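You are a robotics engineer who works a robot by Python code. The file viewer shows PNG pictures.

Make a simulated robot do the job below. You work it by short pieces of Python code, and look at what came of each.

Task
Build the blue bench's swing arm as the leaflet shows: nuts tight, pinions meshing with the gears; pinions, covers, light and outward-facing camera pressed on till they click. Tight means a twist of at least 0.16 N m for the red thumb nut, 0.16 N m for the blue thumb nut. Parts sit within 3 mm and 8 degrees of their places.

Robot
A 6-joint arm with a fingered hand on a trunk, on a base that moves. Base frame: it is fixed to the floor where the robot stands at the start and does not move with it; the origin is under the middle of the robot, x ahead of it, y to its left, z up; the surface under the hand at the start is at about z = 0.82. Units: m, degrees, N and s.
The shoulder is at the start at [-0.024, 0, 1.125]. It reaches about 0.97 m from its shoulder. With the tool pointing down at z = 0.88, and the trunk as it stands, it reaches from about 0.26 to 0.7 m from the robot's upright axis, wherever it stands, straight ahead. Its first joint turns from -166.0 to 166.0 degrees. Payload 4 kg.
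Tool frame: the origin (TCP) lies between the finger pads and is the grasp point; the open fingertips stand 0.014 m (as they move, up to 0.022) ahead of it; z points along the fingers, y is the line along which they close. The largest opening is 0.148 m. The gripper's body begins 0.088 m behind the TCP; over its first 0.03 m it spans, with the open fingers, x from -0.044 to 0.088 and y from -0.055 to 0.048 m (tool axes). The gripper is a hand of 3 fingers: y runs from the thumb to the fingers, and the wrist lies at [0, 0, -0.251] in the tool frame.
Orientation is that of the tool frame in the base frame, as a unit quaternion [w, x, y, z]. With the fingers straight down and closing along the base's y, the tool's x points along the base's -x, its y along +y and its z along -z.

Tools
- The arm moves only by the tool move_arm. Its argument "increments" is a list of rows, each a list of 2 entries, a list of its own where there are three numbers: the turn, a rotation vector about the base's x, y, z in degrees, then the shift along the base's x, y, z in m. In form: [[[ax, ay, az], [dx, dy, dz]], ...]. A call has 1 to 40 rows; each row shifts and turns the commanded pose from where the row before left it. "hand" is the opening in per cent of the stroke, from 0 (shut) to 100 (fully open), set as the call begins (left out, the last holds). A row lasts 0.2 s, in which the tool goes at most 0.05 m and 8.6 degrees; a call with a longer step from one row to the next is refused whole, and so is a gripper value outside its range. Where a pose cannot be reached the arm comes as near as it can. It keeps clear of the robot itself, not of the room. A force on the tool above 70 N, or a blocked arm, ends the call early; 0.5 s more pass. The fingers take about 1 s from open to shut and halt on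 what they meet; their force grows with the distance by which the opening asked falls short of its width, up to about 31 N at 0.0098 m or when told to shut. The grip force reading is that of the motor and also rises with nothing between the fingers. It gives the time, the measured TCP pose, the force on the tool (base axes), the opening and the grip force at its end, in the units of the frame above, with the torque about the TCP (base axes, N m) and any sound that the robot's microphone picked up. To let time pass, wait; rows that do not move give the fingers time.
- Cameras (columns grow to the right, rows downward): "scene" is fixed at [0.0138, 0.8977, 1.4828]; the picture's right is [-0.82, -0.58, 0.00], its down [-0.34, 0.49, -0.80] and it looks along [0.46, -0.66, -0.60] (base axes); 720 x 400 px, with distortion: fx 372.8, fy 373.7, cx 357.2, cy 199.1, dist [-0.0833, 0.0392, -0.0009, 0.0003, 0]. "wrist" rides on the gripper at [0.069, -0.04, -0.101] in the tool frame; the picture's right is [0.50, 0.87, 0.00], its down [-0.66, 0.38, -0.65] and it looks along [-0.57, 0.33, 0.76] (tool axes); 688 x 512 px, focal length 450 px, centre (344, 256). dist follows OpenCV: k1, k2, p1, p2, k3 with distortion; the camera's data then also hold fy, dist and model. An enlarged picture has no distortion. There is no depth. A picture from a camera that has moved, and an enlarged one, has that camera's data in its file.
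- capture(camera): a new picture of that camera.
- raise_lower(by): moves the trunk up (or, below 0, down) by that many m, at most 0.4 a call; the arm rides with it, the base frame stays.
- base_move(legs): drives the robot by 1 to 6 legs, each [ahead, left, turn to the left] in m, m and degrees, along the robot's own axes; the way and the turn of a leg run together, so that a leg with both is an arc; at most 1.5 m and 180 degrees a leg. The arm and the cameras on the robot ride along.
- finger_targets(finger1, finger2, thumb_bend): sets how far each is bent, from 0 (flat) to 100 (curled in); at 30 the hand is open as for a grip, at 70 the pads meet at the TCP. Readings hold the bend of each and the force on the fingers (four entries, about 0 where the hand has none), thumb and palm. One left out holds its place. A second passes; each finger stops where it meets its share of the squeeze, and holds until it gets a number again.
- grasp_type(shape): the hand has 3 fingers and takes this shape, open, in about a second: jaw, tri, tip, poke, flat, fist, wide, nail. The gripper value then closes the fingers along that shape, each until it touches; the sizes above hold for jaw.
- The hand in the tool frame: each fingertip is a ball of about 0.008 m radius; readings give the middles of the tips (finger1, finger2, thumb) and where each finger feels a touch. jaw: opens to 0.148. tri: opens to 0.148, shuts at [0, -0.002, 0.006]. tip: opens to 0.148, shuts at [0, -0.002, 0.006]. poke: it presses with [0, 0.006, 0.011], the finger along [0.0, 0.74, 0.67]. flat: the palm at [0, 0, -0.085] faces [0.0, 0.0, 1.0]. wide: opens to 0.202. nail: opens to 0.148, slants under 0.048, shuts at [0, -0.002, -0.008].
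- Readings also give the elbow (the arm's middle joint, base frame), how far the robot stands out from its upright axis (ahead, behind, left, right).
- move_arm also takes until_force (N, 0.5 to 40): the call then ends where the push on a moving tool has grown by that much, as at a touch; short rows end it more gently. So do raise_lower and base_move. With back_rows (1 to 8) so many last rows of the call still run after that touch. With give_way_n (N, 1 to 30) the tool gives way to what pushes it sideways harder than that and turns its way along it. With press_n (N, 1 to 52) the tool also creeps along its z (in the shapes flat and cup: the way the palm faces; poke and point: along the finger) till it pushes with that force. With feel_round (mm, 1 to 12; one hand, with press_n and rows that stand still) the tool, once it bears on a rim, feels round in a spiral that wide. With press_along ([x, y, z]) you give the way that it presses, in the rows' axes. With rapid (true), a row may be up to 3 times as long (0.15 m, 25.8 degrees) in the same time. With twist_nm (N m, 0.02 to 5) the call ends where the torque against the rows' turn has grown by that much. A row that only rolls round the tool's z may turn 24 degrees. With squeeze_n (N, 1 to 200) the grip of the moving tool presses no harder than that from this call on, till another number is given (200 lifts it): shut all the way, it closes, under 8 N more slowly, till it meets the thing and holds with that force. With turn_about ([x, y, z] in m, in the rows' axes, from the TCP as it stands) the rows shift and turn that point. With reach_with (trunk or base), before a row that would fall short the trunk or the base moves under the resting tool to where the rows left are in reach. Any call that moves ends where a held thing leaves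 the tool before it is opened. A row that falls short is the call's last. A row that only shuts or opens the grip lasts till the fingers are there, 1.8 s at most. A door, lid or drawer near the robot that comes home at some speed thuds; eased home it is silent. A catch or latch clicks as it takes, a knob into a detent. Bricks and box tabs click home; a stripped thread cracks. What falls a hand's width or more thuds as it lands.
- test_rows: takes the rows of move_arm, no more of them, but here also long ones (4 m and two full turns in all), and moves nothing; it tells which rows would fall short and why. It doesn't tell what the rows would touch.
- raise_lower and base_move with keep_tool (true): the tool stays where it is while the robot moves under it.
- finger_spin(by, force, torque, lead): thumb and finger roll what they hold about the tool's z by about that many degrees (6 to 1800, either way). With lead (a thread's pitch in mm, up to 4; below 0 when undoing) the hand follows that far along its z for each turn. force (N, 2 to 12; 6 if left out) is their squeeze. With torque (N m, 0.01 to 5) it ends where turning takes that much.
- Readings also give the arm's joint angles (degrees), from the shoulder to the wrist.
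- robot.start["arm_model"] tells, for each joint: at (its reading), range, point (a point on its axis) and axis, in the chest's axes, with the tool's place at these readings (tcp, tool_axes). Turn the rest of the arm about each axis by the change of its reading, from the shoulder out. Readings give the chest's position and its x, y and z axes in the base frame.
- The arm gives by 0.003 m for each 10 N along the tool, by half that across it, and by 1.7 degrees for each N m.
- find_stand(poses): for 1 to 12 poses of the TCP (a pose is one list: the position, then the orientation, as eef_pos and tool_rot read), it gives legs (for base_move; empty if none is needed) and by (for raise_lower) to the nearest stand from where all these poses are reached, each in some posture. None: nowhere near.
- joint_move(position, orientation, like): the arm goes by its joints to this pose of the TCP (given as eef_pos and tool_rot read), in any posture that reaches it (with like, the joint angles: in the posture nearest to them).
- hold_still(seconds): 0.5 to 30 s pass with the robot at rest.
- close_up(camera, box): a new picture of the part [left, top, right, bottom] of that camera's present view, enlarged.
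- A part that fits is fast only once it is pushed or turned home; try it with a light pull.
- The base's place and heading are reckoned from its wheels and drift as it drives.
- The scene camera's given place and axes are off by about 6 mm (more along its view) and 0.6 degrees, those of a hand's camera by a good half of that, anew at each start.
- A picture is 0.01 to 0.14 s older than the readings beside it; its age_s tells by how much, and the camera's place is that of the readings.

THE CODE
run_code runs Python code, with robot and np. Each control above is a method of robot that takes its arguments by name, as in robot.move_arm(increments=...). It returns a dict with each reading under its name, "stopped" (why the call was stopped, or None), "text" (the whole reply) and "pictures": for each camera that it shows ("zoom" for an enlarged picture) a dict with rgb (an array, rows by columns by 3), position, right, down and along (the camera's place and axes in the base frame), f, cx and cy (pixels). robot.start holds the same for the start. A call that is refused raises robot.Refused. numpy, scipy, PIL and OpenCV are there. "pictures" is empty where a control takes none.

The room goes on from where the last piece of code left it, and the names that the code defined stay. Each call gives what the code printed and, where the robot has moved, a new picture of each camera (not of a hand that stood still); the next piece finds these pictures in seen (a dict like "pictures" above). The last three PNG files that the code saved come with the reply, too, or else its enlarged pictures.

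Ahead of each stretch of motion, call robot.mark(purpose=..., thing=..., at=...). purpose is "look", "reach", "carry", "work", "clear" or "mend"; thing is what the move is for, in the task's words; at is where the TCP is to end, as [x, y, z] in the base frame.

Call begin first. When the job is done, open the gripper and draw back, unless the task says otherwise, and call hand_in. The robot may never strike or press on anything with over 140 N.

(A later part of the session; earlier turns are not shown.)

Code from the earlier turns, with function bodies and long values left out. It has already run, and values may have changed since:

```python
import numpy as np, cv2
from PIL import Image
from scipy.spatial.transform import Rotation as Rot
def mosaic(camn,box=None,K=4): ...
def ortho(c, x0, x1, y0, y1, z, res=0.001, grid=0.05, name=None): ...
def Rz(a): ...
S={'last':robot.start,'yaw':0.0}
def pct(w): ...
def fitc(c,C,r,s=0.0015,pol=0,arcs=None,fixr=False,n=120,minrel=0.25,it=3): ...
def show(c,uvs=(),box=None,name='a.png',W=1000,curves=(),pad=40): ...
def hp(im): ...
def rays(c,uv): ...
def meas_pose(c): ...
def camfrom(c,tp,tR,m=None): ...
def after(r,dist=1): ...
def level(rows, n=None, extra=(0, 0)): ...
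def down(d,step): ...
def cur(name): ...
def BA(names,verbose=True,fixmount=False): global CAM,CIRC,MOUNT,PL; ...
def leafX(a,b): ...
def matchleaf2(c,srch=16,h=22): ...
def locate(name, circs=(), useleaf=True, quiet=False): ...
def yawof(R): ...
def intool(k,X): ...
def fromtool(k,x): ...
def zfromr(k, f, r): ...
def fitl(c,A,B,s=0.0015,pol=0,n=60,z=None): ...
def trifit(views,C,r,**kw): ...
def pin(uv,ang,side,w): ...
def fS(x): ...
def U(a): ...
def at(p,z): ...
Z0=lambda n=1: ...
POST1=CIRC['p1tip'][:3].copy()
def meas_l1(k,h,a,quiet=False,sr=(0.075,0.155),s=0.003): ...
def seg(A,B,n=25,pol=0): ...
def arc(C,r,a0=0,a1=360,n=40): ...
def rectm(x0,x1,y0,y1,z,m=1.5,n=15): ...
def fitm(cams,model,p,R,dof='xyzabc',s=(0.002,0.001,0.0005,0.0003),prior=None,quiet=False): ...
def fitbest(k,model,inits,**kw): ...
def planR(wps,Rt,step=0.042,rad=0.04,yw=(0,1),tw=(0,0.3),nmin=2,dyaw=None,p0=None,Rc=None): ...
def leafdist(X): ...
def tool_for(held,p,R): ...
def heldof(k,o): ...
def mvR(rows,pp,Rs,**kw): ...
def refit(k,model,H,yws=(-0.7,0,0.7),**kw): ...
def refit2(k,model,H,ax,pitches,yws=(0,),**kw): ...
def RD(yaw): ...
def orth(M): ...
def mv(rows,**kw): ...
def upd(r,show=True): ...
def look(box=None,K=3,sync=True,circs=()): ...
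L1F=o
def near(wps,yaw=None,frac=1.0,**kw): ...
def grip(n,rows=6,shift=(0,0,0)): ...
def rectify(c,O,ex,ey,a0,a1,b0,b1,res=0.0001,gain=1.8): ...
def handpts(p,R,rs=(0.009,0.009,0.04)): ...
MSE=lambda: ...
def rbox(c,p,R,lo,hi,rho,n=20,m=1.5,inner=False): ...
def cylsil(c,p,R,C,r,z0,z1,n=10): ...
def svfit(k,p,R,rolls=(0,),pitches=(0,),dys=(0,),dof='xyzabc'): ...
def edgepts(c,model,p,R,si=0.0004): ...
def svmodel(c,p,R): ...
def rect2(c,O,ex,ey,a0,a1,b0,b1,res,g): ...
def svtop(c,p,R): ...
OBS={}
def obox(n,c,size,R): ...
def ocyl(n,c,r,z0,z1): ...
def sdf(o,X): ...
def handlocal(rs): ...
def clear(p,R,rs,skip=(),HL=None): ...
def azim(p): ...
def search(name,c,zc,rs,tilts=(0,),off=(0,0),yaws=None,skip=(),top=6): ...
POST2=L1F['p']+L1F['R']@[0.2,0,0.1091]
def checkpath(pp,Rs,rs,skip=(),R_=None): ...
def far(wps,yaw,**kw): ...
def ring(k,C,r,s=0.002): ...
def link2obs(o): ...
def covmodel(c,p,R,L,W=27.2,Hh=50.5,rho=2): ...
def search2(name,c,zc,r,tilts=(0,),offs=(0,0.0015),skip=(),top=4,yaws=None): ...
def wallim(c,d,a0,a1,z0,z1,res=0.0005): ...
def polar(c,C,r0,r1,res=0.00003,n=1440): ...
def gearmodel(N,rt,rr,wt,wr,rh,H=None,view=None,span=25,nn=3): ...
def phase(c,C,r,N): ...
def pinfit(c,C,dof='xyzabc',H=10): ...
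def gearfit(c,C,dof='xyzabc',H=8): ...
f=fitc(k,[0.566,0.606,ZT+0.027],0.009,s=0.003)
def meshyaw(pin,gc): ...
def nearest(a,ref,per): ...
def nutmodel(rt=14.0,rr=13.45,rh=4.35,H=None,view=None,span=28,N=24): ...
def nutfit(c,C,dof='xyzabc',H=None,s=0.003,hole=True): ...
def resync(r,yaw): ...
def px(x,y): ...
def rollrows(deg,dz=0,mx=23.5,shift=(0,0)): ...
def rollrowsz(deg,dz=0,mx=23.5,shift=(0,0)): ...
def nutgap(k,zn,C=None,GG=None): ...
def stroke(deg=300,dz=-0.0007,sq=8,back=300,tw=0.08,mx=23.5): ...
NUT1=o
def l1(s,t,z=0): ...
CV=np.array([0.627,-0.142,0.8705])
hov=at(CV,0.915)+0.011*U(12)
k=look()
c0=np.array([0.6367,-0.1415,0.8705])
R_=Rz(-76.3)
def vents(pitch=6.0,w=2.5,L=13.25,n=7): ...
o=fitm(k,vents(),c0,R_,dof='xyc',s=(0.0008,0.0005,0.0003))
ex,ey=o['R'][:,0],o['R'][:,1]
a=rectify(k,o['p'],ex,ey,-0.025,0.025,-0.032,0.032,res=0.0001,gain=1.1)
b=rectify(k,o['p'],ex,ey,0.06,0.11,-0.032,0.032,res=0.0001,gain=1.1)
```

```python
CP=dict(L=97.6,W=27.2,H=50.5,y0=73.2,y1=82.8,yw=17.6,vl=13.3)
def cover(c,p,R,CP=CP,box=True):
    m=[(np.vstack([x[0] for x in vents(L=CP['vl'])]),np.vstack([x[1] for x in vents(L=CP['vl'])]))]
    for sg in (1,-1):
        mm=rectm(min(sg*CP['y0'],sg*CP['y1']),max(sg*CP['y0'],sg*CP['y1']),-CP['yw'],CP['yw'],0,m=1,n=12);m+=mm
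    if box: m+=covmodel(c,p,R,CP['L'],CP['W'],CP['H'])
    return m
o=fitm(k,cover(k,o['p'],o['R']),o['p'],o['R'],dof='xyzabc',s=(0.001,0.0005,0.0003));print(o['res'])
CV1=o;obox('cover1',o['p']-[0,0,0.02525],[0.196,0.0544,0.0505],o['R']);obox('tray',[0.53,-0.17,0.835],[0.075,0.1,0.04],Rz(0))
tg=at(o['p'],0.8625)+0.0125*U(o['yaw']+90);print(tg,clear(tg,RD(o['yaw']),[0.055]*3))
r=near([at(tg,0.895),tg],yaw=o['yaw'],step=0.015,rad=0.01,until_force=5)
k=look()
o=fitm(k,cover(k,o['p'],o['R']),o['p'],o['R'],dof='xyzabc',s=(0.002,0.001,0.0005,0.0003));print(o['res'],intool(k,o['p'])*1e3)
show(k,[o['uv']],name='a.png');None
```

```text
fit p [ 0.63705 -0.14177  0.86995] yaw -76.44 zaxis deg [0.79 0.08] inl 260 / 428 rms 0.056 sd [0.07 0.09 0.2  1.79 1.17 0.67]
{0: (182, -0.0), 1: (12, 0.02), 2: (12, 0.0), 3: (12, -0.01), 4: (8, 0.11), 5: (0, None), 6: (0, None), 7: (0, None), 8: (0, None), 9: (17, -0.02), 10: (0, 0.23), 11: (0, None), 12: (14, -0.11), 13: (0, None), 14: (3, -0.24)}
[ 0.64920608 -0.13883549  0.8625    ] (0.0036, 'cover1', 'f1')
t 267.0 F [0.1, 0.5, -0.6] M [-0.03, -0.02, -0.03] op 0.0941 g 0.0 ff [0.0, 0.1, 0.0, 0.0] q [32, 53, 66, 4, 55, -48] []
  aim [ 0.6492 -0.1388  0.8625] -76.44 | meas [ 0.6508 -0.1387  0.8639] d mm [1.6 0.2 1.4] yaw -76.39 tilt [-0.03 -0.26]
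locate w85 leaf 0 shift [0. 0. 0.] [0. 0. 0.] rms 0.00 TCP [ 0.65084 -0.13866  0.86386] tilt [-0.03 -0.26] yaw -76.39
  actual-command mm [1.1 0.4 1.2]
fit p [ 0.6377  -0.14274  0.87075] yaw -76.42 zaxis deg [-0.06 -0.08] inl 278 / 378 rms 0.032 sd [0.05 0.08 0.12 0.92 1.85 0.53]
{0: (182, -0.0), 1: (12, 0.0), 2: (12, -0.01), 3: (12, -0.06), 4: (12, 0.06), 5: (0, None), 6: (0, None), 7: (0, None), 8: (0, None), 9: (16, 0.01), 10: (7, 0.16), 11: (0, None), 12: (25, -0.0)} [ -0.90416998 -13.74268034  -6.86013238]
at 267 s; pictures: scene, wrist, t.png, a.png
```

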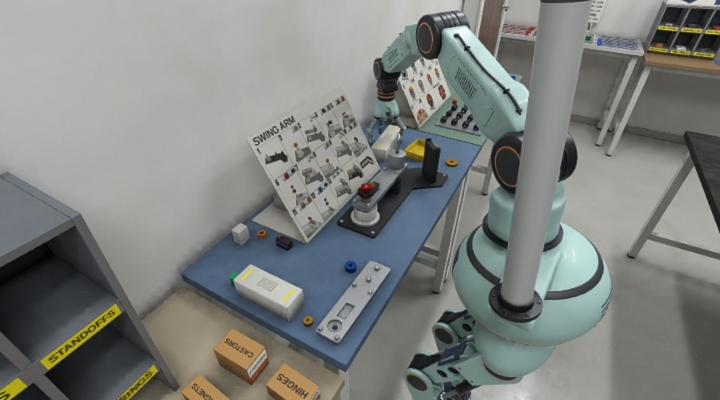

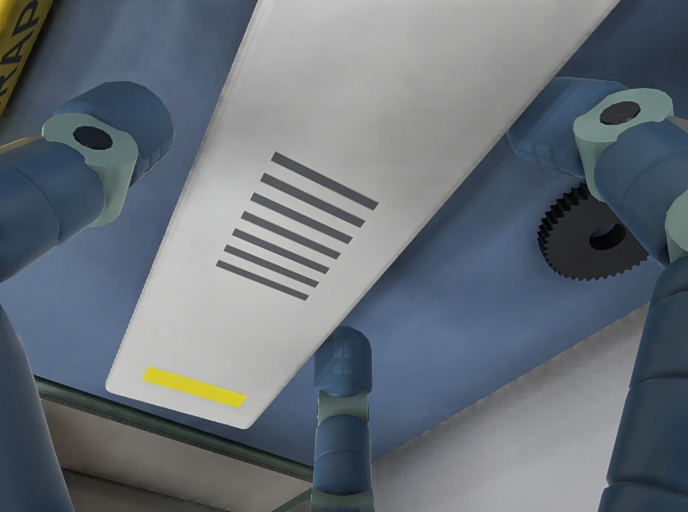

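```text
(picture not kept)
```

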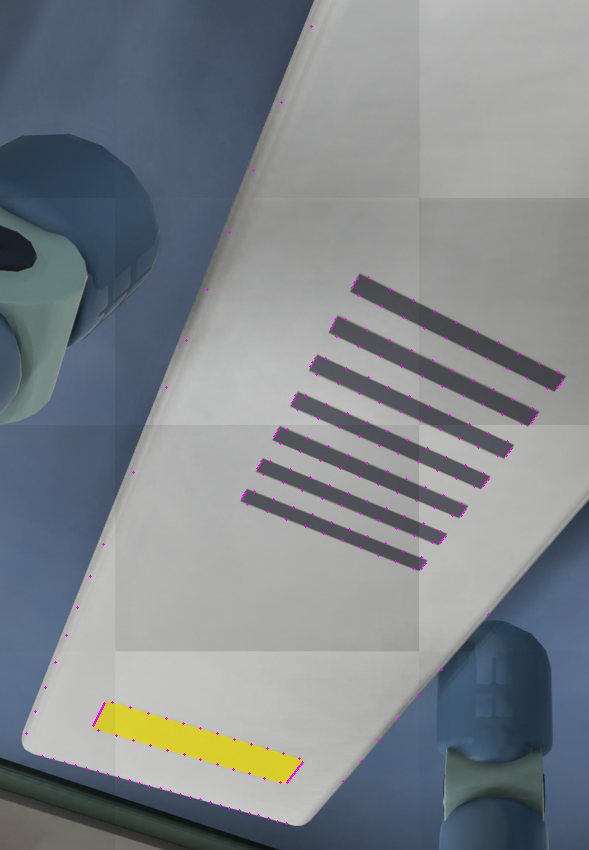

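```python
sh=-0.001*U(13.6)
r=mv([[[0,0,0],[float(sh[0]),float(sh[1]),-0.001]]]+Z0(4),hand=pct(0.062),squeeze_n=16);print(r['fingertips'],r.get('touch'),r['bend'])
k=look()
def covfit(k,p,R,CP=CP,rolls=(0,),offs=(0,),yws=(0,)):
    inits=[(p+R@[0,d*1e-3,0],Rz(y)@R@Rot.from_rotvec(np.radians([a,0,0])).as_matrix()) for a in rolls for d in offs for y in yws]
    best=None
    for p_,R_ in inits:
        o=fitm(k,cover(k,p_,R_,CP),p_,R_,s=(0.002,0.001,0.0005,0.0003),quiet=True)
        if best is None or len(o['uv'])>len(best['uv']):best=o
    o=fitm(k,cover(k,best['p'],best['R'],CP),best['p'],best['R'],s=(0.0005,0.0003,0.0002));print('  in tool',(intool(k,o['p'])*1e3).round(2),'axis in tool',np.degrees(k['TR'].T@o['R'][:,2])[:2].round(2),[v[0] for v in o['res'].values()]);return o
o=covfit(k,o['p'],o['R'],offs=(-3,0,3),rolls=(-2,0,2))
show(k,[o['uv']],name='a.png');None
```

```text
t 268.5 F [0.6, 0.1, -0.4] M [-0.07, -0.02, 0.05] op 0.0678 g 15.8 ff [10.0, 9.8, 19.8, 0.0] q [32, 53, 66, 4, 54, -48] ['mean force: [0.21, 0.21, 0.08]']
  aim [ 0.6499 -0.1389  0.8629] -76.39 | meas [ 0.6491 -0.138   0.862 ] d mm [-0.8  0.9 -0.8] yaw -76.38 tilt [-0.12 -0.37]
[[0.0307, 0.0212, 0.006], [-0.0298, 0.0213, 0.0049], [-0.0003, -0.0446, 0.0059]] [[0.0313, 0.0157, 0.0049], [-0.0292, 0.0155, 0.0044], [0.0, -0.0394, 0.0056]] [54.0, 55.0, 50.0]
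locate w86 leaf 0 shift [0. 0. 0.] [0. 0. 0.] rms 0.00 TCP [ 0.64906 -0.13796  0.86203] tilt [-0.12 -0.37] yaw -76.38
  actual-command mm [-0.   1.2  0. ]
fit p [ 0.63723 -0.1426   0.87031] yaw -76.70 zaxis deg [-0.76 -0.19] inl 295 / 378 rms 0.040 sd [0.05 0.08 0.11 0.86 1.84 0.51]
  in tool [ -1.77 -12.62  -8.23] axis in tool [-0.34 -1.  ] [182, 12, 12, 12, 12, 0, 0, 0, 0, 18, 22, 0, 25]
at 268 s; pictures: scene, wrist, t.png, a.png
```

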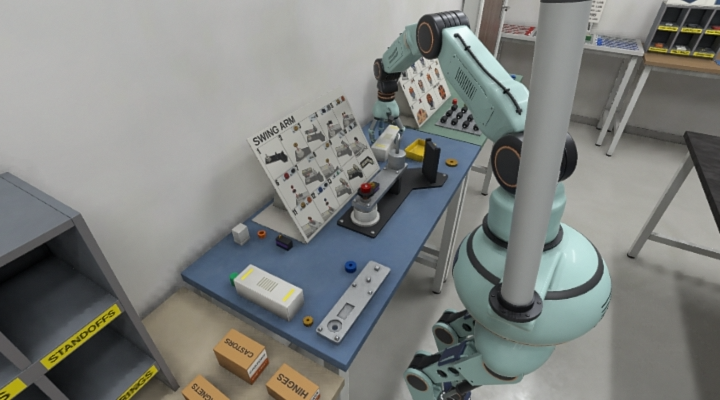

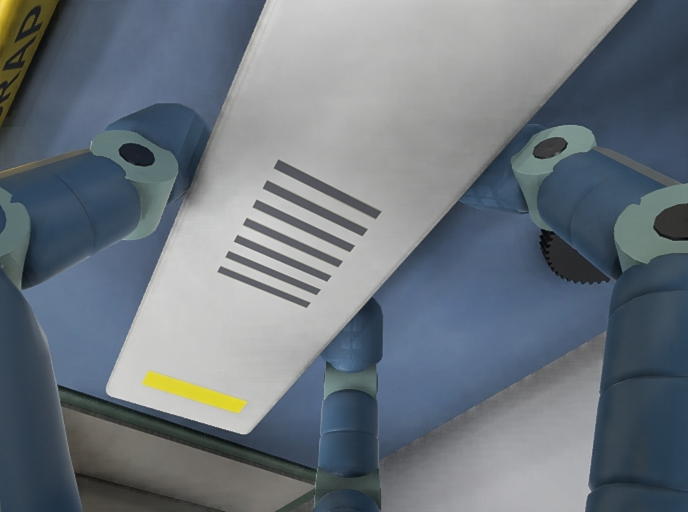

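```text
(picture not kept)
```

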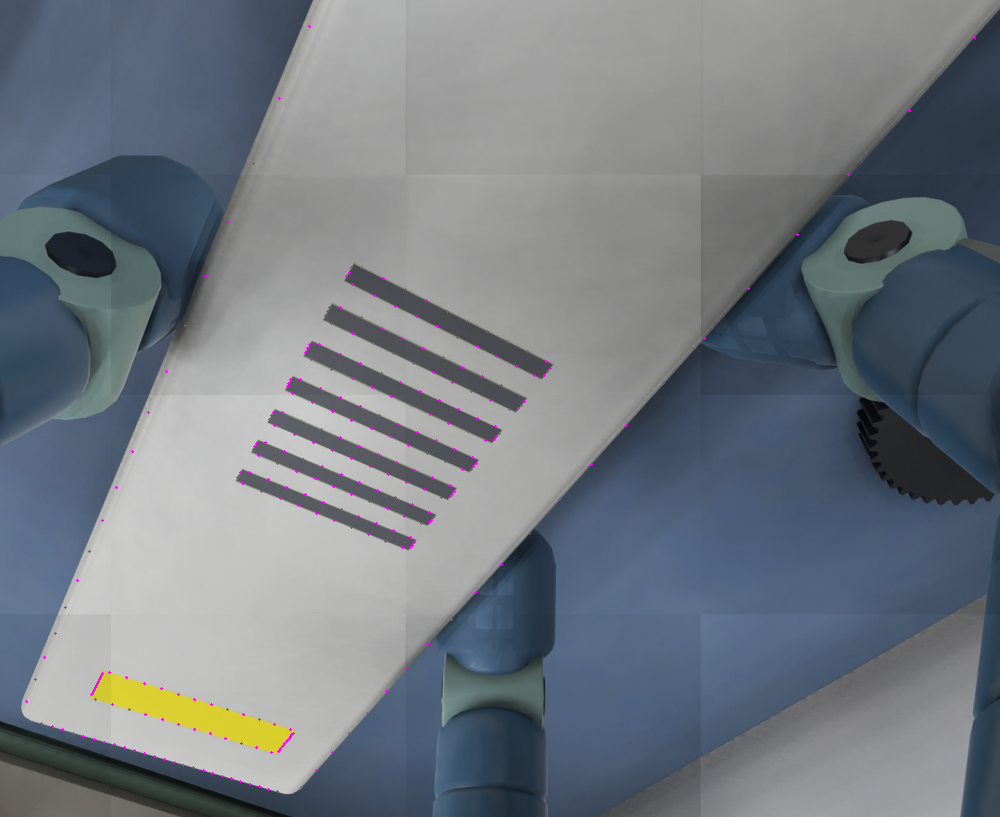

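```python
H=heldof(k,o)
def boxpts(lo,hi,d=0.008):
    g=[np.linspace(a,b,max(2,int((b-a)/d)+2)) for a,b in zip(lo,hi)];G=np.stack(np.meshgrid(*g,indexing='ij'),-1).reshape(-1,3)
    on=((np.abs(G-np.array(lo))<1e-9)|(np.abs(G-np.array(hi))<1e-9)).any(1);return G[on]
def checkheld(pp,Rs,H,pts,skip=(),last=None):
    out=[];X0=H['p']+pts@H['R'].T
    for i in range(len(pp)-1 if last is None else last):
        for t in (0.33,0.66,1.0):
            p=pp[i]*(1-t)+pp[i+1]*t;R=orth(Rs[i]*(1-t)+Rs[i+1]*t)@S['tR'];X=p+X0@R.T
            for n,ob in OBS.items():
                if n not in skip: out.append((round(float(sdf(ob,X).min()),4),n,i+1))
    best={}
    for d,n,i in out:
        if n not in best or d<best[n][0]: best[n]=(d,i)
    print('  held clearance',sorted([(v[0],n,v[1]) for n,v in best.items()])[:5],'of',len(pp)-1)
CT1=l1(68.35,0,50.5);print(CT1)
pt,Rt=tool_for(H,CT1+[0,0,0.036],Rz(L1F['yaw']));print(pt,yawof(Rt),np.degrees(Rt[:2,2]))
nL=U(L1F['yaw']+90)
wps=[at(S['cmd'],0.92),[0.605,-0.10,1.0],at(pt+nL*0.055+U(L1F['yaw'])*0.03,1.0),at(pt,0.998),pt]
pp,Rs=far(wps,yawof(Rt),Rt=Rt,rs=0.045,skip=('cover1',),test=True,step=0.036,rad=0.03,tw=(0.1,0.5))
checkheld(pp,Rs,H,boxpts([-0.098,-0.0272,-0.0505],[0.098,0.0272,0]),skip=('cover1','nut1','post1'))
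checkheld(pp,Rs,H,boxpts([-0.098,-0.0272,-0.0505],[0.098,0.0272,0]),skip=('cover1',),last=len(pp)-4)
print(pp.round(3))
```

```text
[0.47526724 0.17162971 0.94160017]
[0.48741012 0.17497391 0.9691449 ] -82.44624384996195 [-0.94149888 -0.47053969]
  path clearance ((0.0152, 'post2', 'f2'), 11) of 18 rows; end (0.0329, 'nut1', 'f0')
18 every row is in reach
fingertips at the last pose, as now bent (base frame): [[0.504, 0.208, 0.964], [0.512, 0.147, 0.964], [0.442, 0.169, 0.964]]
  held clearance [(0.007, 'pin1', 18), (0.0072, 'hub2', 17), (0.0079, 'gear1', 18), (0.01, 'post2', 15), (0.0176, 'sv1', 18)] of 18
  held clearance [(0.01, 'post2', 15), (0.02, 'hub2', 15), (0.0204, 'post1', 15), (0.0215, 'nut1', 15), (0.0247, 'leaflet', 6)] of 18
[[ 0.649 -0.139  0.862]
 [ 0.649 -0.139  0.866]
 [ 0.649 -0.139  0.878]
 [ 0.649 -0.138  0.898]
 [ 0.644 -0.134  0.925]
 [ 0.63  -0.122  0.955]
 [ 0.614 -0.107  0.983]
 [ 0.6   -0.079  0.999]
 [ 0.592 -0.044  1.   ]
 [ 0.584 -0.009  1.   ]
 [ 0.575  0.026  1.   ]
 [ 0.567  0.061  1.   ]
 [ 0.559  0.096  1.   ]
 [ 0.55   0.131  1.   ]
 [ 0.529  0.157  0.999]
 [ 0.504  0.169  0.997]
 [ 0.49   0.174  0.985]
 [ 0.487  0.175  0.973]
 [ 0.487  0.175  0.969]]
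at 268 s; pictures: scene, wrist
```

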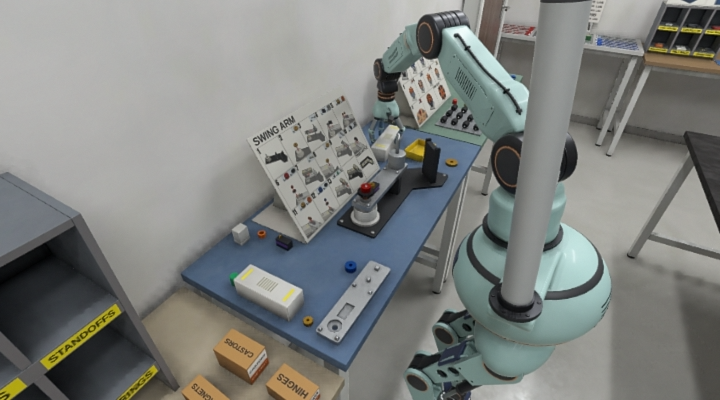

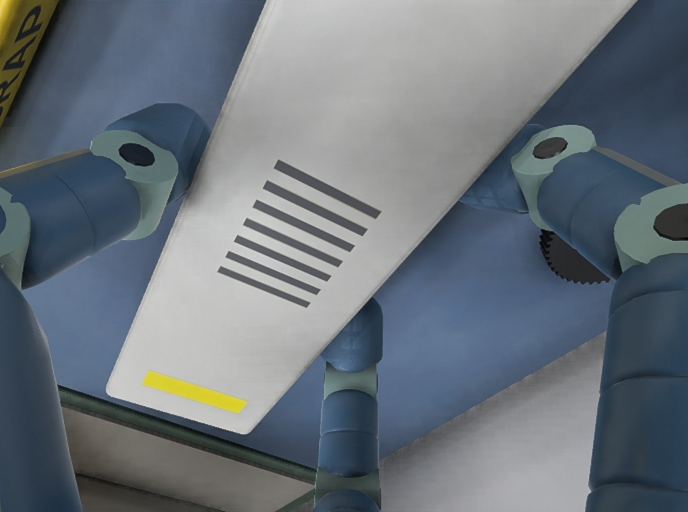

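```python
pt,Rt=tool_for(H,CT1+[0,0,0.052],Rz(L1F['yaw']))
wps=[at(S['cmd'],0.92),[0.607,-0.10,1.0],at(pt+nL*0.065+U(L1F['yaw'])*0.012,1.003),at(pt,1.0),pt]
pp,Rs=far(wps,yawof(Rt),Rt=Rt,rs=0.045,skip=('cover1',),test=True,step=0.036,rad=0.03,tw=(0.1,0.5))
checkheld(pp,Rs,H,boxpts([-0.098,-0.0272,-0.0505],[0.098,0.0272,0]),skip=('cover1',))
robot.mark(purpose='carry',thing='long cover',at=[float(pt[0]),float(pt[1]),0.933])
r=far(wps,yawof(Rt),Rt=Rt,step=0.036,rad=0.03,tw=(0.1,0.5))
k=look()
o=covfit(k,fromtool(k,H['p']),k['TR']@H['R'],rolls=(-1,0,1))
print(L1F['R'].T@(o['p']-CT1)*1e3,o['yaw']-L1F['yaw'])
```

```text
path clearance ((0.0226, 'post2', 'f2'), 12) of 19 rows; end (0.0452, 'nut1', 'f0')
19 every row is in reach
fingertips at the last pose, as now bent (base frame): [[0.504, 0.208, 0.98], [0.512, 0.147, 0.98], [0.442, 0.168, 0.98]]
  held clearance [(0.0085, 'post1', 19), (0.0096, 'nut1', 19), (0.0112, 'hub2', 19), (0.0213, 'post2', 16), (0.023, 'pin1', 19)] of 19
t 272.6 F [-0.3, 0.1, -0.5] M [0.01, 0.02, 0.01] op 0.0688 g 15.8 ff [11.6, 10.6, 22.2, 0.0] q [4, 8, 124, 0, 41, -11] []
  aim [0.4874 0.175  0.9851] -82.54 | meas [0.487  0.1755 0.9848] d mm [-0.4  0.6 -0.3] yaw -82.81 tilt [-0.89 -0.27]
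locate w87 leaf 84 shift [ 0.43  0.26 -0.24] [ 0.   -0.    0.04] rms 0.26 TCP [0.48742 0.17581 0.98456] tilt [-0.88 -0.27] yaw -82.76
  actual-command mm [ 0.   0.8 -0.6]
fit p [0.47292 0.17182 0.99267] yaw -83.53 zaxis deg [-0.45 -0.54] inl 289 / 378 rms 0.035 sd [0.04 0.08 0.11 0.82 1.87 0.48]
  in tool [ -2.15 -15.01  -7.86] axis in tool [-0.64 -1.42] [182, 12, 12, 12, 12, 0, 0, 0, 0, 18, 16, 0, 25]
[-0.3972861  -2.29145821 51.07238667] -0.7593504902374093
at 273 s; pictures: scene, wrist, t.png
```

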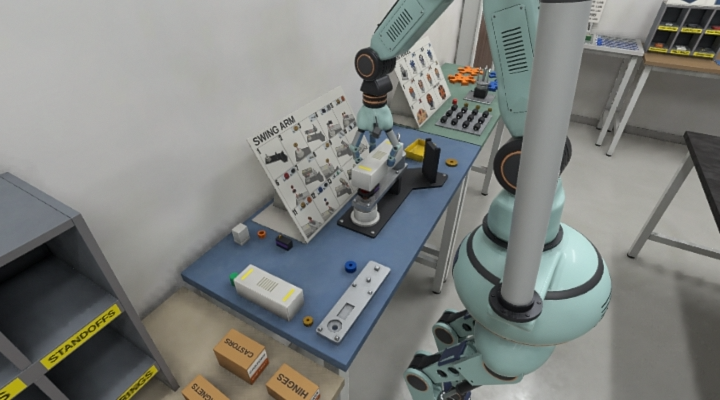

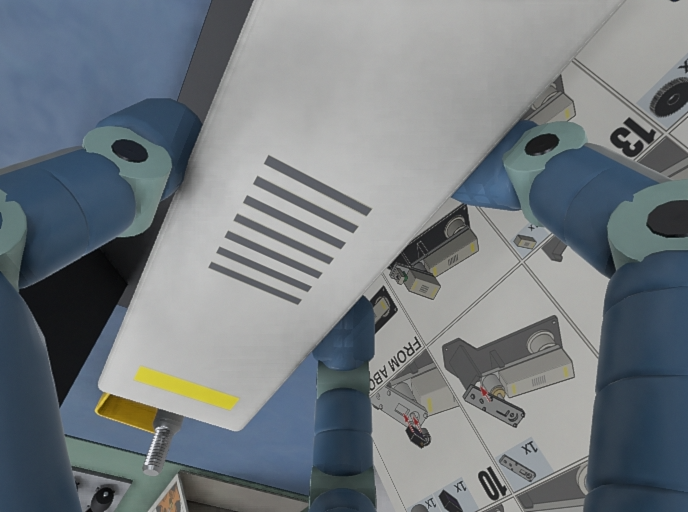

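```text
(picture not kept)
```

```python
H=heldof(k,o)
pt,Rt=tool_for(H,CT1+[0,0,0.0105],Rz(L1F['yaw']))
r=near([at(pt,pt[2]+0.028),pt],Rt=Rt,step=0.008,rad=0.005,yw=(0,0.4),tw=(0,0.4),until_force=4)
k=look()
o=covfit(k,fromtool(k,H['p']),k['TR']@H['R'],rolls=(-1,0,1))
def coverr(o,CT,LF_):
    e=[LF_['R'].T@(o['p']+o['R']@np.array([s,0,-50.5])*1e-3-(CT+LF_['R']@np.array([s,0,-50.5])*1e-3))*1e3 for s in (-90,0,90)]
    print('  bottom error near/mid/far (s,t,z)',np.round(e,2).tolist(),'yaw',round(o['yaw']-LF_['yaw'],2))
coverr(o,CT1,L1F)
f=fitc(k,at(POST2,1.0004),0.003,s=0.0015);print(f['C'],f['r'],POST2)
```

```text
t 275.0 F [0.4, -0.6, -0.8] M [0.01, -0.03, -0.02] op 0.0689 g 16.6 ff [11.5, 10.6, 22.1, 0.1] q [4, 14, 125, -1, 35, -10] []
  aim [0.4896 0.1757 0.9438] -82.0 | meas [0.491  0.1748 0.9441] d mm [ 1.4 -1.   0.2] yaw -81.88 tilt [-1.39 -1.05]
locate w88 leaf 71 shift [-0.29 -0.17  0.27] [ 0.01 -0.02 -0.01] rms 0.28 TCP [0.49073 0.1746  0.94434] tilt [-1.37 -1.04] yaw -81.89
  actual-command mm [ 1.1 -0.6  0.1]
fit p [0.47636 0.17052 0.9526 ] yaw -82.62 zaxis deg [0.   0.22] inl 294 / 378 rms 0.039 sd [0.04 0.08 0.11 0.85 1.88 0.49]
  in tool [ -2.13 -15.01  -7.84] axis in tool [-0.62 -1.47] [182, 12, 12, 12, 12, 0, 0, 0, 0, 18, 22, 0, 24]
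  bottom error near/mid/far (s,t,z) [[1.36, 0.66, 10.81], [1.36, 0.91, 11.0], [1.36, 1.15, 11.19]] yaw 0.15
Traceback (most recent call last):
  File "code156", line 10, in <module>
    f=fitc(k,at(POST2,1.0004),0.003,s=0.0015);print(f['C'],f['r'],POST2)
  File "code18", line 35, in fitc
    a=Q[rng.choice(len(Q),3,replace=False),:2]
        ~~~~~~~~~~^^^^^^^^^^^^^^^^^^^^^^^^
ValueError: a must be a positive integer unless no samples are taken
at 275 s; pictures: scene, wrist, t.png
```

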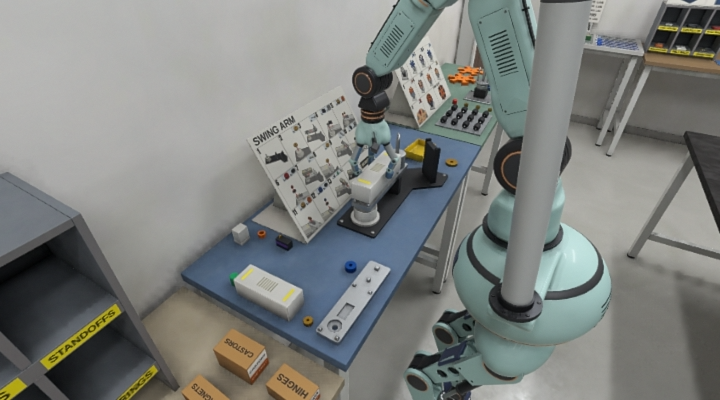

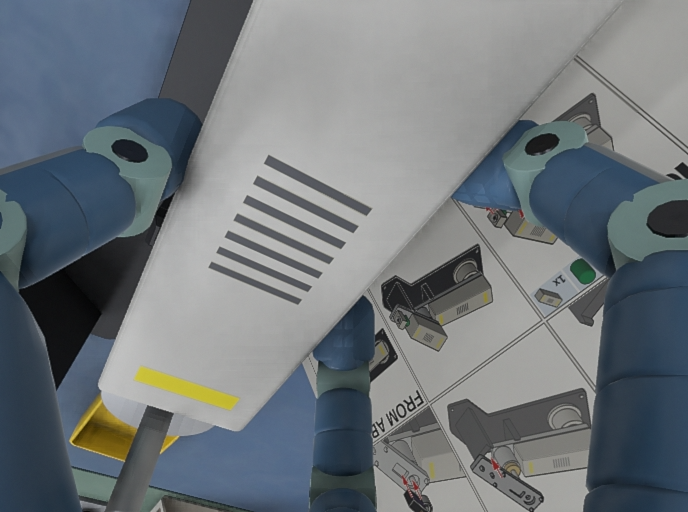

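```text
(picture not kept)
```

```python
d=L1F['R']@np.array([-0.0009,-0.0006,-0.002])
r=mv([[[0,0,0],[float(x) for x in d]]]+down(0.012,0.0015),until_force=7)
print(r['text'][-300:])
k=look()
o=covfit(k,fromtool(k,H['p']),k['TR']@H['R'],rolls=(-1,0,1));coverr(o,CT1,L1F)
```

```text
t 277.6 F [-0.3, -0.2, 0.6] M [0.03, -0.03, -0.04] op 0.0689 g 16.1 ff [11.8, 11.0, 22.0, 0.1] q [3, 15, 125, -1, 33, -10] ['heard: snap', "stopped in row 9: the force on the tool changed by as much as was asked; the commanded pose now lies on the row's line, as far along as the tool got"]
  aim [0.49   0.1754 0.9303] -81.89 | meas [0.489  0.1757 0.933 ] d mm [-1.   0.3  2.6] yaw -81.92 tilt [-1.45 -1.01]
, 0.335, 0.26]
chest position: [0.0706, 0.2, 1.1298]
chest axes: [[0.9912, 0.0051, -0.1323], [-0.0052, 1.0, 0.0], [0.1323, 0.0007, 0.9912]]
heard: snap
stopped in row 9: the force on the tool changed by as much as was asked; the commanded pose now lies on the row's line, as far along as the tool got
locate w89 leaf 60 shift [ 0.64 -0.13 -0.13] [ 0.   -0.01  0.02] rms 0.29 TCP [0.48969 0.17562 0.93282] tilt [-1.44 -1.01] yaw -81.91
  actual-command mm [ 0.6 -0.1 -0.1]
fit p [0.47529 0.17152 0.9413 ] yaw -82.64 zaxis deg [0.03 0.01] inl 290 / 378 rms 0.039 sd [0.04 0.09 0.12 0.92 2.   0.51]
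  in tool [ -2.15 -15.06  -8.04] axis in tool [-0.79 -1.53] [182, 12, 12, 12, 12, 0, 0, 0, 0, 18, 19, 0, 23]
  bottom error near/mid/far (s,t,z) [[0.03, -0.23, -0.15], [0.03, -0.04, -0.3], [0.03, 0.16, -0.45]] yaw 0.13
at 278 s; pictures: scene, wrist, t.png
```

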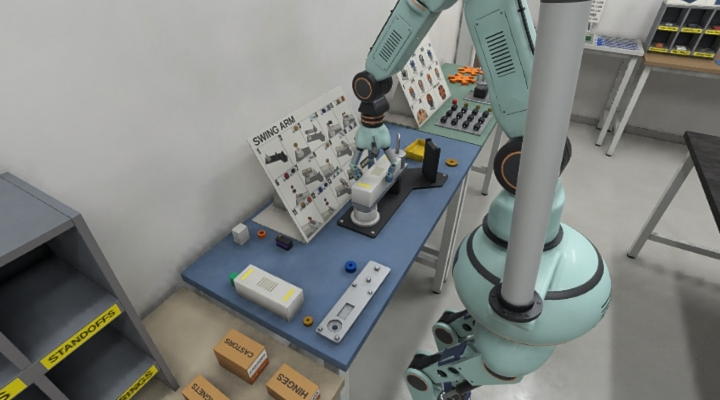

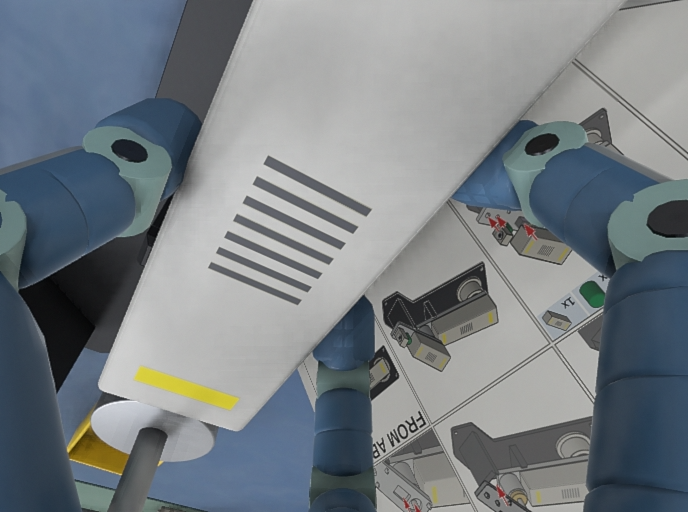

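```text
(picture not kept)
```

```python
robot.mark(purpose='work',thing='long cover',at=[0.4895,0.1756,0.932])
r=mv(down(0.005,0.001),until_force=10)
r=mv(down(-0.006,0.001),until_force=3.5)
print(r['wrist_force'])
k=look()
o=covfit(k,CT1,L1F['R']);coverr(o,CT1,L1F)
```

```text
t 279.2 F [0.2, 0.0, 3.0] M [0.04, 0.02, -0.04] op 0.0687 g 16.3 ff [11.9, 11.1, 22.1, 0.1] q [3, 15, 125, -1, 34, -10] ["stopped in row 5: the force on the tool changed by as much as was asked; the commanded pose now lies on the row's line, as far along as the tool got"]
  aim [0.4897 0.1756 0.9278] -81.91 | meas [0.4892 0.1757 0.9328] d mm [-0.5  0.1  5. ] yaw -81.93 tilt [-1.48 -1.01]
t 280.4 F [0.7, 0.0, -1.7] M [-0.01, 0.0, 0.0] op 0.0687 g 16.2 ff [11.5, 10.7, 21.9, 0.1] q [3, 15, 125, -1, 33, -10] ["stopped in row 3: the force on the tool changed by as much as was asked; the commanded pose now lies on the row's line, as far along as the tool got"]
  aim [0.4892 0.1757 0.9388] -81.93 | meas [0.4891 0.1756 0.9331] d mm [-0.  -0.1 -5.7] yaw -81.94 tilt [-1.45 -1.01]
[0.7, 0.0, -1.7]
locate w90 leaf 62 shift [ 0.53 -0.16 -0.13] [-0.01 -0.01  0.03] rms 0.28 TCP [0.48967 0.17547 0.93293] tilt [-1.43 -1.02] yaw -81.91
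  actual-command mm [ 0.5 -0.2 -0.1]
fit p [0.47516 0.17138 0.94131] yaw -82.61 zaxis deg [0.03 0.02] inl 289 / 378 rms 0.036 sd [0.04 0.08 0.11 0.86 1.93 0.5 ]
  in tool [ -2.13 -15.17  -7.94] axis in tool [-0.79 -1.53] [182, 12, 12, 12, 12, 0, 0, 0, 0, 18, 17, 0, 24]
  bottom error near/mid/far (s,t,z) [[0.16, -0.44, -0.16], [0.16, -0.19, -0.29], [0.16, 0.07, -0.42]] yaw 0.16
at 280 s; pictures: scene, wrist, t.png
```

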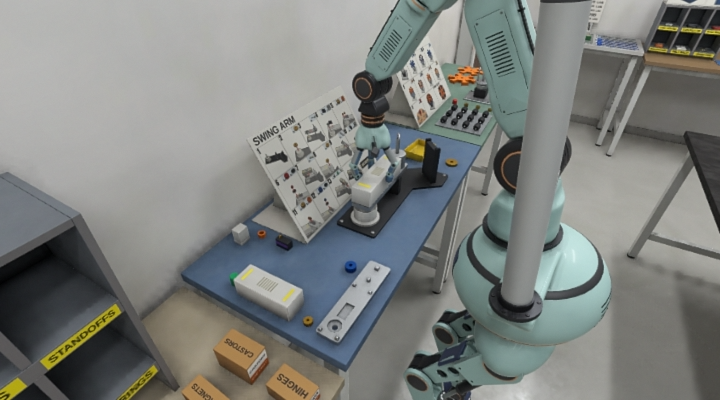

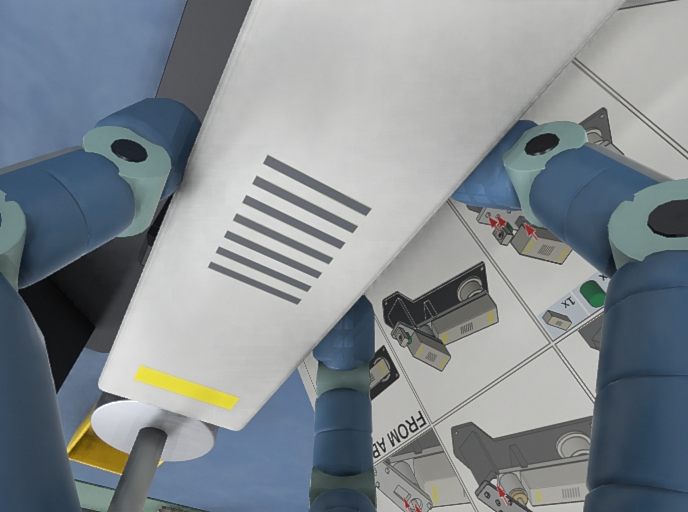

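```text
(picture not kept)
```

```python
COV1=o
obox('cover1',CT1-[0,0,0.02525],[0.196,0.0544,0.0505],L1F['R'])
for n in ('nut1','gear1','pin1','sv1','post1'): OBS.pop(n)
robot.mark(purpose='clear',thing='long cover',at=[0.489,0.175,0.97])
r=mv(Z0(3)+[[[0,0,0],[0,0,0.006]],[[0,0,0],[0,0,0.012]]],hand=pct(0.094))
robot.mark(purpose='reach',thing='washer',at=[0.39,-0.185,0.836])
r=far([at(S['cmd'],0.99),[0.42,0.09,1.02],[0.378,-0.095,1.01]],0,rs=0.055,need=0.002,yw=(0.15,1),hand=pct(0.094))
k=look()
im=ortho(k,0.35,0.53,-0.15,0.08,0.9436,res=0.0002,grid=0.02,name='a.png')
```

```text
t 282.7 F [-0.9, 0.6, 0.0] M [-0.03, 0.01, 0.01] op 0.0967 g 0.1 ff [0.0, 0.0, 0.1, 0.0] q [3, 13, 125, -1, 36, -10] []
  aim [0.4897 0.1755 0.9509] -81.91 | meas [0.4905 0.1765 0.951 ] d mm [0.8 1.  0.1] yaw -81.88 tilt [-1.37 -1.04]
  path clearance ((0.0053, 'cover1', 'f0'), 1) of 16 rows; end (0.0355, 'tall', 'f1')
t 286.2 F [0.3, 0.1, -0.3] M [-0.01, 0.02, 0.0] op 0.0967 g 0.1 ff [0.1, 0.0, 0.0, 0.1] q [50, 10, 120, 8, 46, -145] []
  aim [ 0.378 -0.095  1.01 ] 0.04 | meas [ 0.3772 -0.0932  1.0102] d mm [-0.8  1.8  0.2] yaw 0.04 tilt [0.1  0.31]
locate w91 leaf 71 shift [ 1.2  -1.46 -0.05] [-0.08 -0.01 -0.07] rms 0.22 TCP [ 0.37844 -0.09468  1.01016] tilt [0.11 0.23] yaw -0.03
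  actual-command mm [0.4 0.3 0.2]
at 286 s; pictures: scene, wrist, t.png, a.png
```

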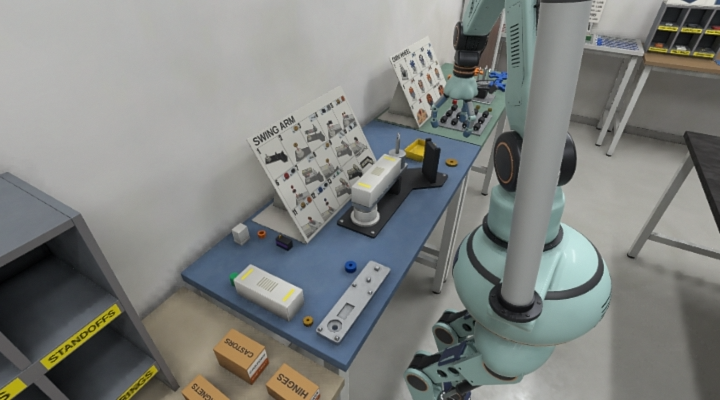

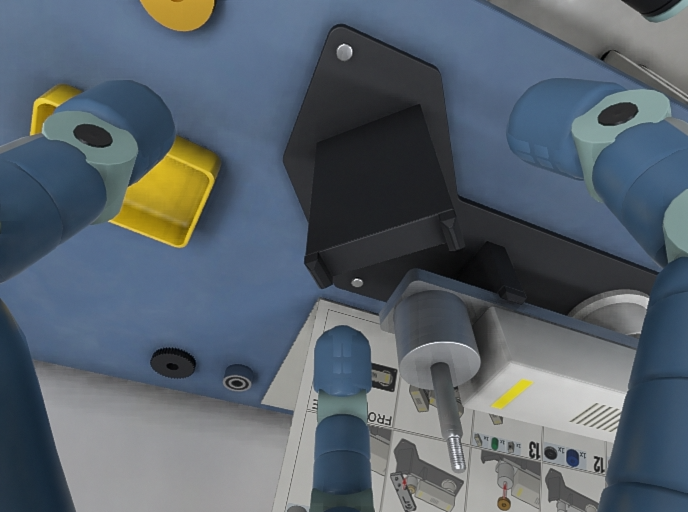

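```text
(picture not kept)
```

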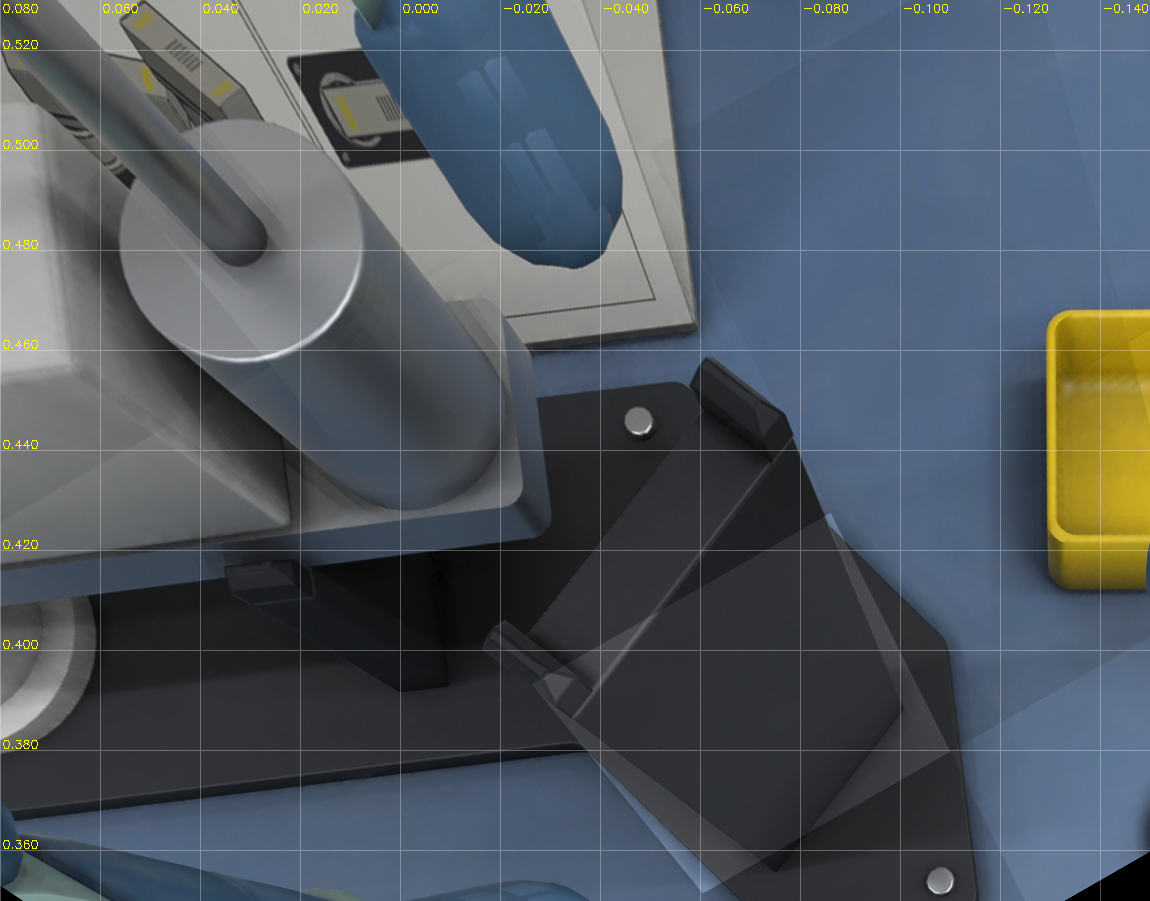

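```python
f=fitc(k,at(POST2,0.9346),0.026,s=0.002);print(f['C'],f['r'],f['n'],zfromr(k,f,0.026))
f=fitc(k,at(POST2,1.0004),0.003,s=0.003);print(f['C'],f['r'],f['n'])
f=fitc(k,[0.39,-0.185,0.829],0.021,s=0.008,arcs=[(0,130)]);print('washer',f['C'],f['r'],f['n']);WB=f['C']
kk=mosaic('wrist',[295,195,480,300],6);kk['p']=k['p'];kk['R']=k['R'];CAM['rest']=kk
O2=at(POST2,0.9436);Y2=L1F['yaw']-45
im=rectify(kk,O2,U(Y2),U(Y2+90),0.095,0.14,-0.045,0.045,res=0.0001,gain=3.0);Image.fromarray(np.ascontiguousarray(im.transpose(1,0,2))).save('b.png')
Image.fromarray(im).save('a.png')
Image.fromarray(np.clip(kk['rgb']*3.0,0,255).astype(np.uint8)).save('b.png')
```

```text
[0.4913768  0.04091814 0.9346    ] 0.025777968948008975 95 [0.49291804 0.04240763 0.93313104]
[0.49035776 0.04006081 1.0004    ] 0.002933195738612984 88
washer [ 0.40053615 -0.1859995   0.829     ] 0.0209045909497951 35
at 286 s; pictures: a.png, b.png
```

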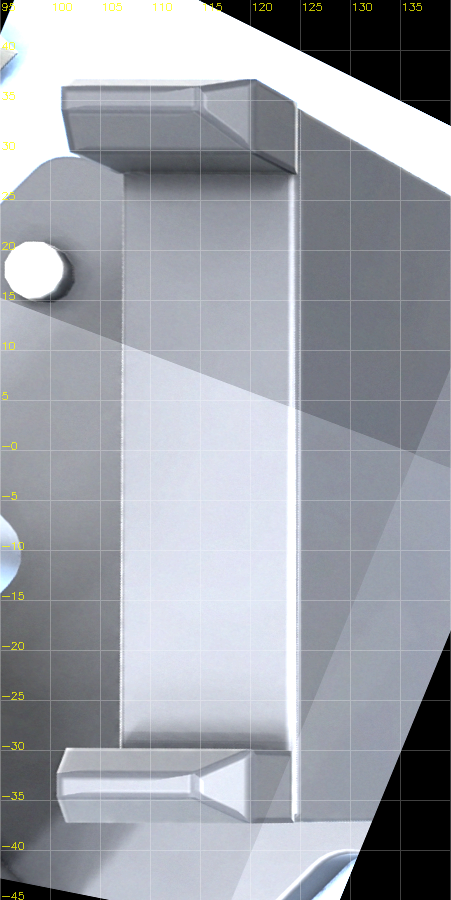

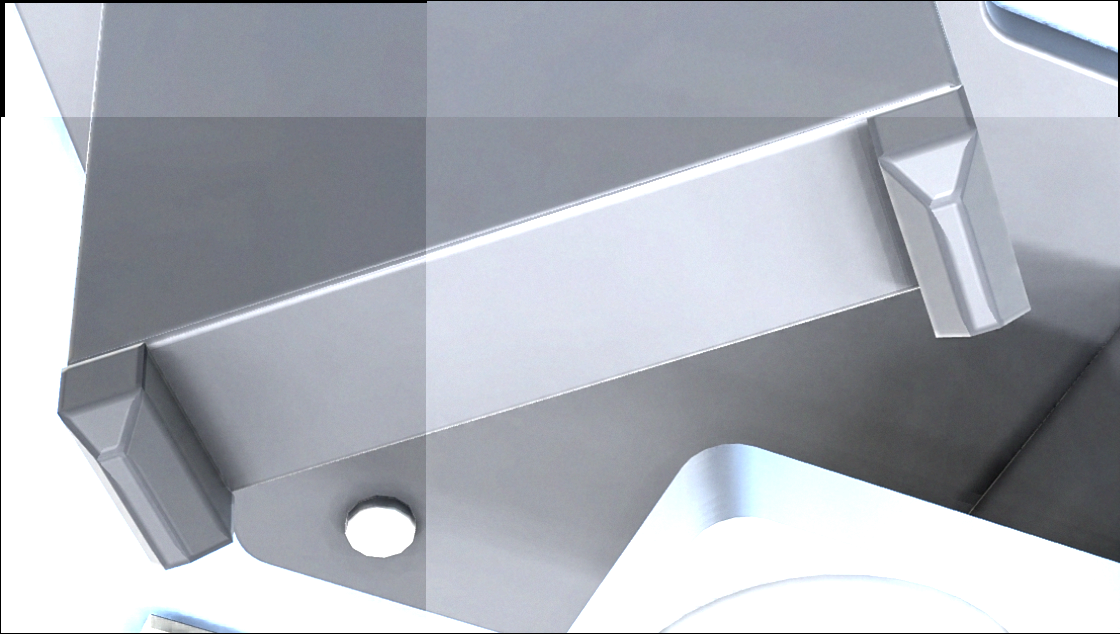

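```python
Y2=-128.12;Z2=0.9430
OBS.pop('tall');obox('tall',at(POST2,0.8815)+U(Y2)*0.116,[0.018,0.072,0.123],Rz(Y2))
for sg in (1,-1): obox('lug%d'%sg,at(POST2,0.9495)+U(Y2)*0.116+U(Y2+90)*sg*0.0325,[0.018,0.007,0.013],Rz(Y2))
obox('tray',[0.525,-0.185,0.835],[0.085,0.085,0.035],Rz(0))
r=far([[0.385,-0.16,0.99],at(WB,0.93),at(WB,0.868)],0,rs=0.045,hand=pct(0.058),step=0.035)
k=look()
a,b=ring(k,at(WB,0.829),0.02095,s=0.004)
```

```text
path clearance ((0.0329, 'tray', 'f1'), 8) of 8 rows; end (0.0329, 'tray', 'f1')
t 288.3 F [-0.6, 0.7, 1.3] M [0.0, -0.01, -0.01] op 0.0564 g 0.1 ff [0.0, 0.0, 0.0, 0.1] q [53, 36, 107, 11, 34, -152] []
  aim [ 0.4005 -0.186   0.868 ] -0.02 | meas [ 0.4005 -0.1874  0.8689] d mm [-0.1 -1.4  0.9] yaw 0.01 tilt [0.08 0.23]
locate w92 leaf 0 shift [0. 0. 0.] [0. 0. 0.] rms 0.00 TCP [ 0.40047 -0.1874   0.86887] tilt [0.08 0.23] yaw 0.01
  actual-command mm [-0.1 -1.4  0.9]
  ring at [ 0.39902 -0.18666  0.829  ] r 20.96 n 115 | by size [ 0.39898 -0.18668  0.82907] | in tool [ 1.51  0.58 39.87] [ 1.54  0.56 39.8 ]
at 288 s; pictures: scene, wrist, t.png
```

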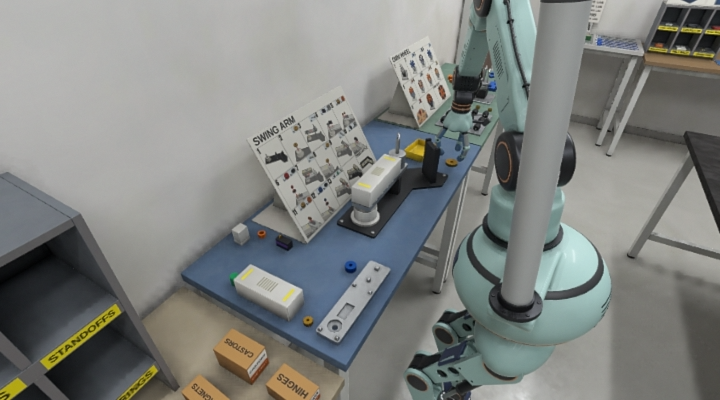

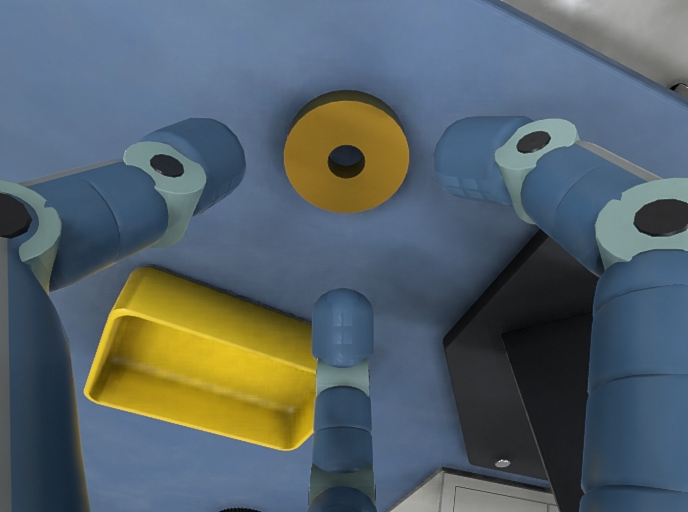

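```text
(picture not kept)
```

```python
WB=a
r=near([at(WB,0.85),at(WB,0.841)],yaw=0,step=0.012,rad=0.005,post=down(0.009,0.0015),until_force=7)
k=look()
a,b=ring(k,at(WB,0.829),0.02095,s=0.004)
```

```text
t 291.1 F [-0.1, -0.3, 0.8] M [0.04, -0.03, 0.02] op 0.0577 g 0.1 ff [0.7, 0.5, 0.1, 0.0] q [52, 39, 107, 12, 30, -152] ["stopped in row 10: the force on the tool changed by as much as was asked; the commanded pose now lies on the row's line, as far along as the tool got"]
  aim [ 0.399  -0.1867  0.832 ] -0.0 | meas [ 0.3991 -0.186   0.8354] d mm [0.1 0.7 3.4] yaw -0.02 tilt [-0.1  -0.13]
locate w93 leaf 0 shift [0. 0. 0.] [0. 0. 0.] rms 0.00 TCP [ 0.39908 -0.18596  0.83544] tilt [-0.1  -0.13] yaw -0.02
  actual-command mm [0. 0. 0.]
  ring at [ 0.39934 -0.18711  0.829  ] r 20.91 n 119 | by size [ 0.39946 -0.18705  0.82881] | in tool [-0.27 -1.14  6.44] [-0.39 -1.08  6.63]
at 291 s; pictures: scene, wrist, t.png
```

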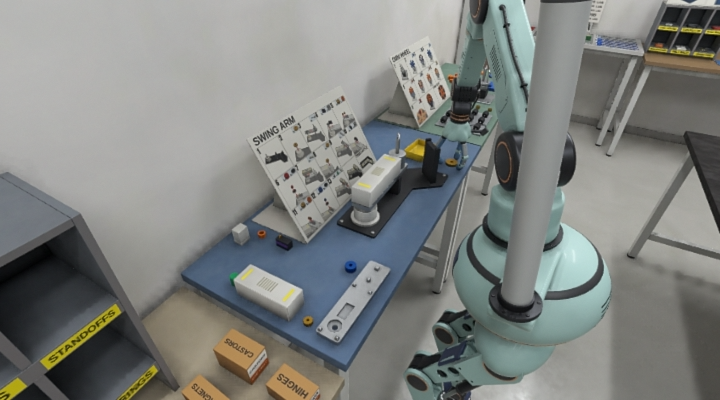

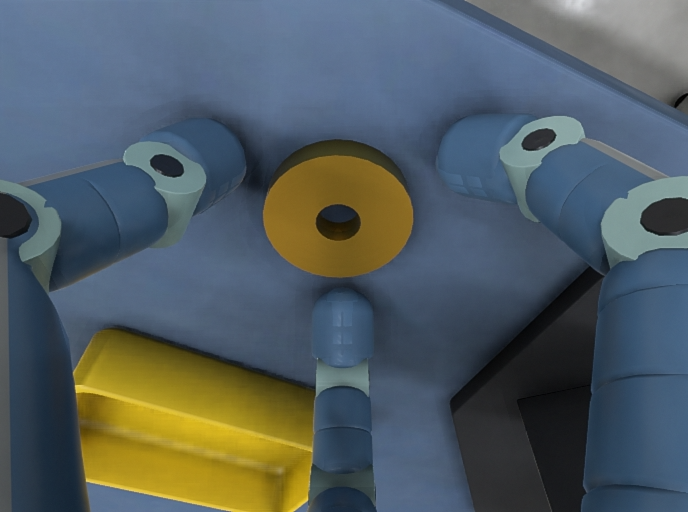

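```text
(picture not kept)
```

```python
r=grip(7,rows=7,shift=(0,-0.0004,-0.0018))
k=look(box=[230,120,460,330],K=4)
a,b=ring(k,at(a,0.829),0.02095,s=0.004)
```

```text
t 292.8 F [-0.4, 0.5, 3.3] M [0.08, 0.03, 0.01] op 0.0357 g 7.1 ff [8.4, 6.4, 6.3, 0.0] q [52, 39, 107, 12, 30, -152] ['mean force: [0.1, 0.62, 4.97]']
  aim [ 0.3991 -0.1864  0.8336] -0.02 | meas [ 0.399  -0.185   0.8348] d mm [-0.1  1.3  1.2] yaw -0.04 tilt [-0.15 -0.08]
  tips [[0.0226, 0.0125, 0.0046], [-0.0244, 0.0141, 0.0044], [0.0004, -0.0224, 0.0064]] [[0.0191, 0.0111, 0.0083], [-0.0188, 0.0127, 0.0079], [0.0004, -0.0168, 0.0058]]
locate w94 leaf 0 shift [0. 0. 0.] [0. 0. 0.] rms 0.00 TCP [ 0.39901 -0.18504  0.83482] tilt [-0.15 -0.08] yaw -0.04
  actual-command mm [-0.1  1.3  1.2]
  ring at [ 0.39856 -0.1832   0.829  ] r 20.91 n 85 | by size [ 0.39867 -0.18313  0.82883] | in tool [0.44 1.85 5.82] [0.33 1.92 5.99]
at 293 s; pictures: scene, wrist, t.png
```

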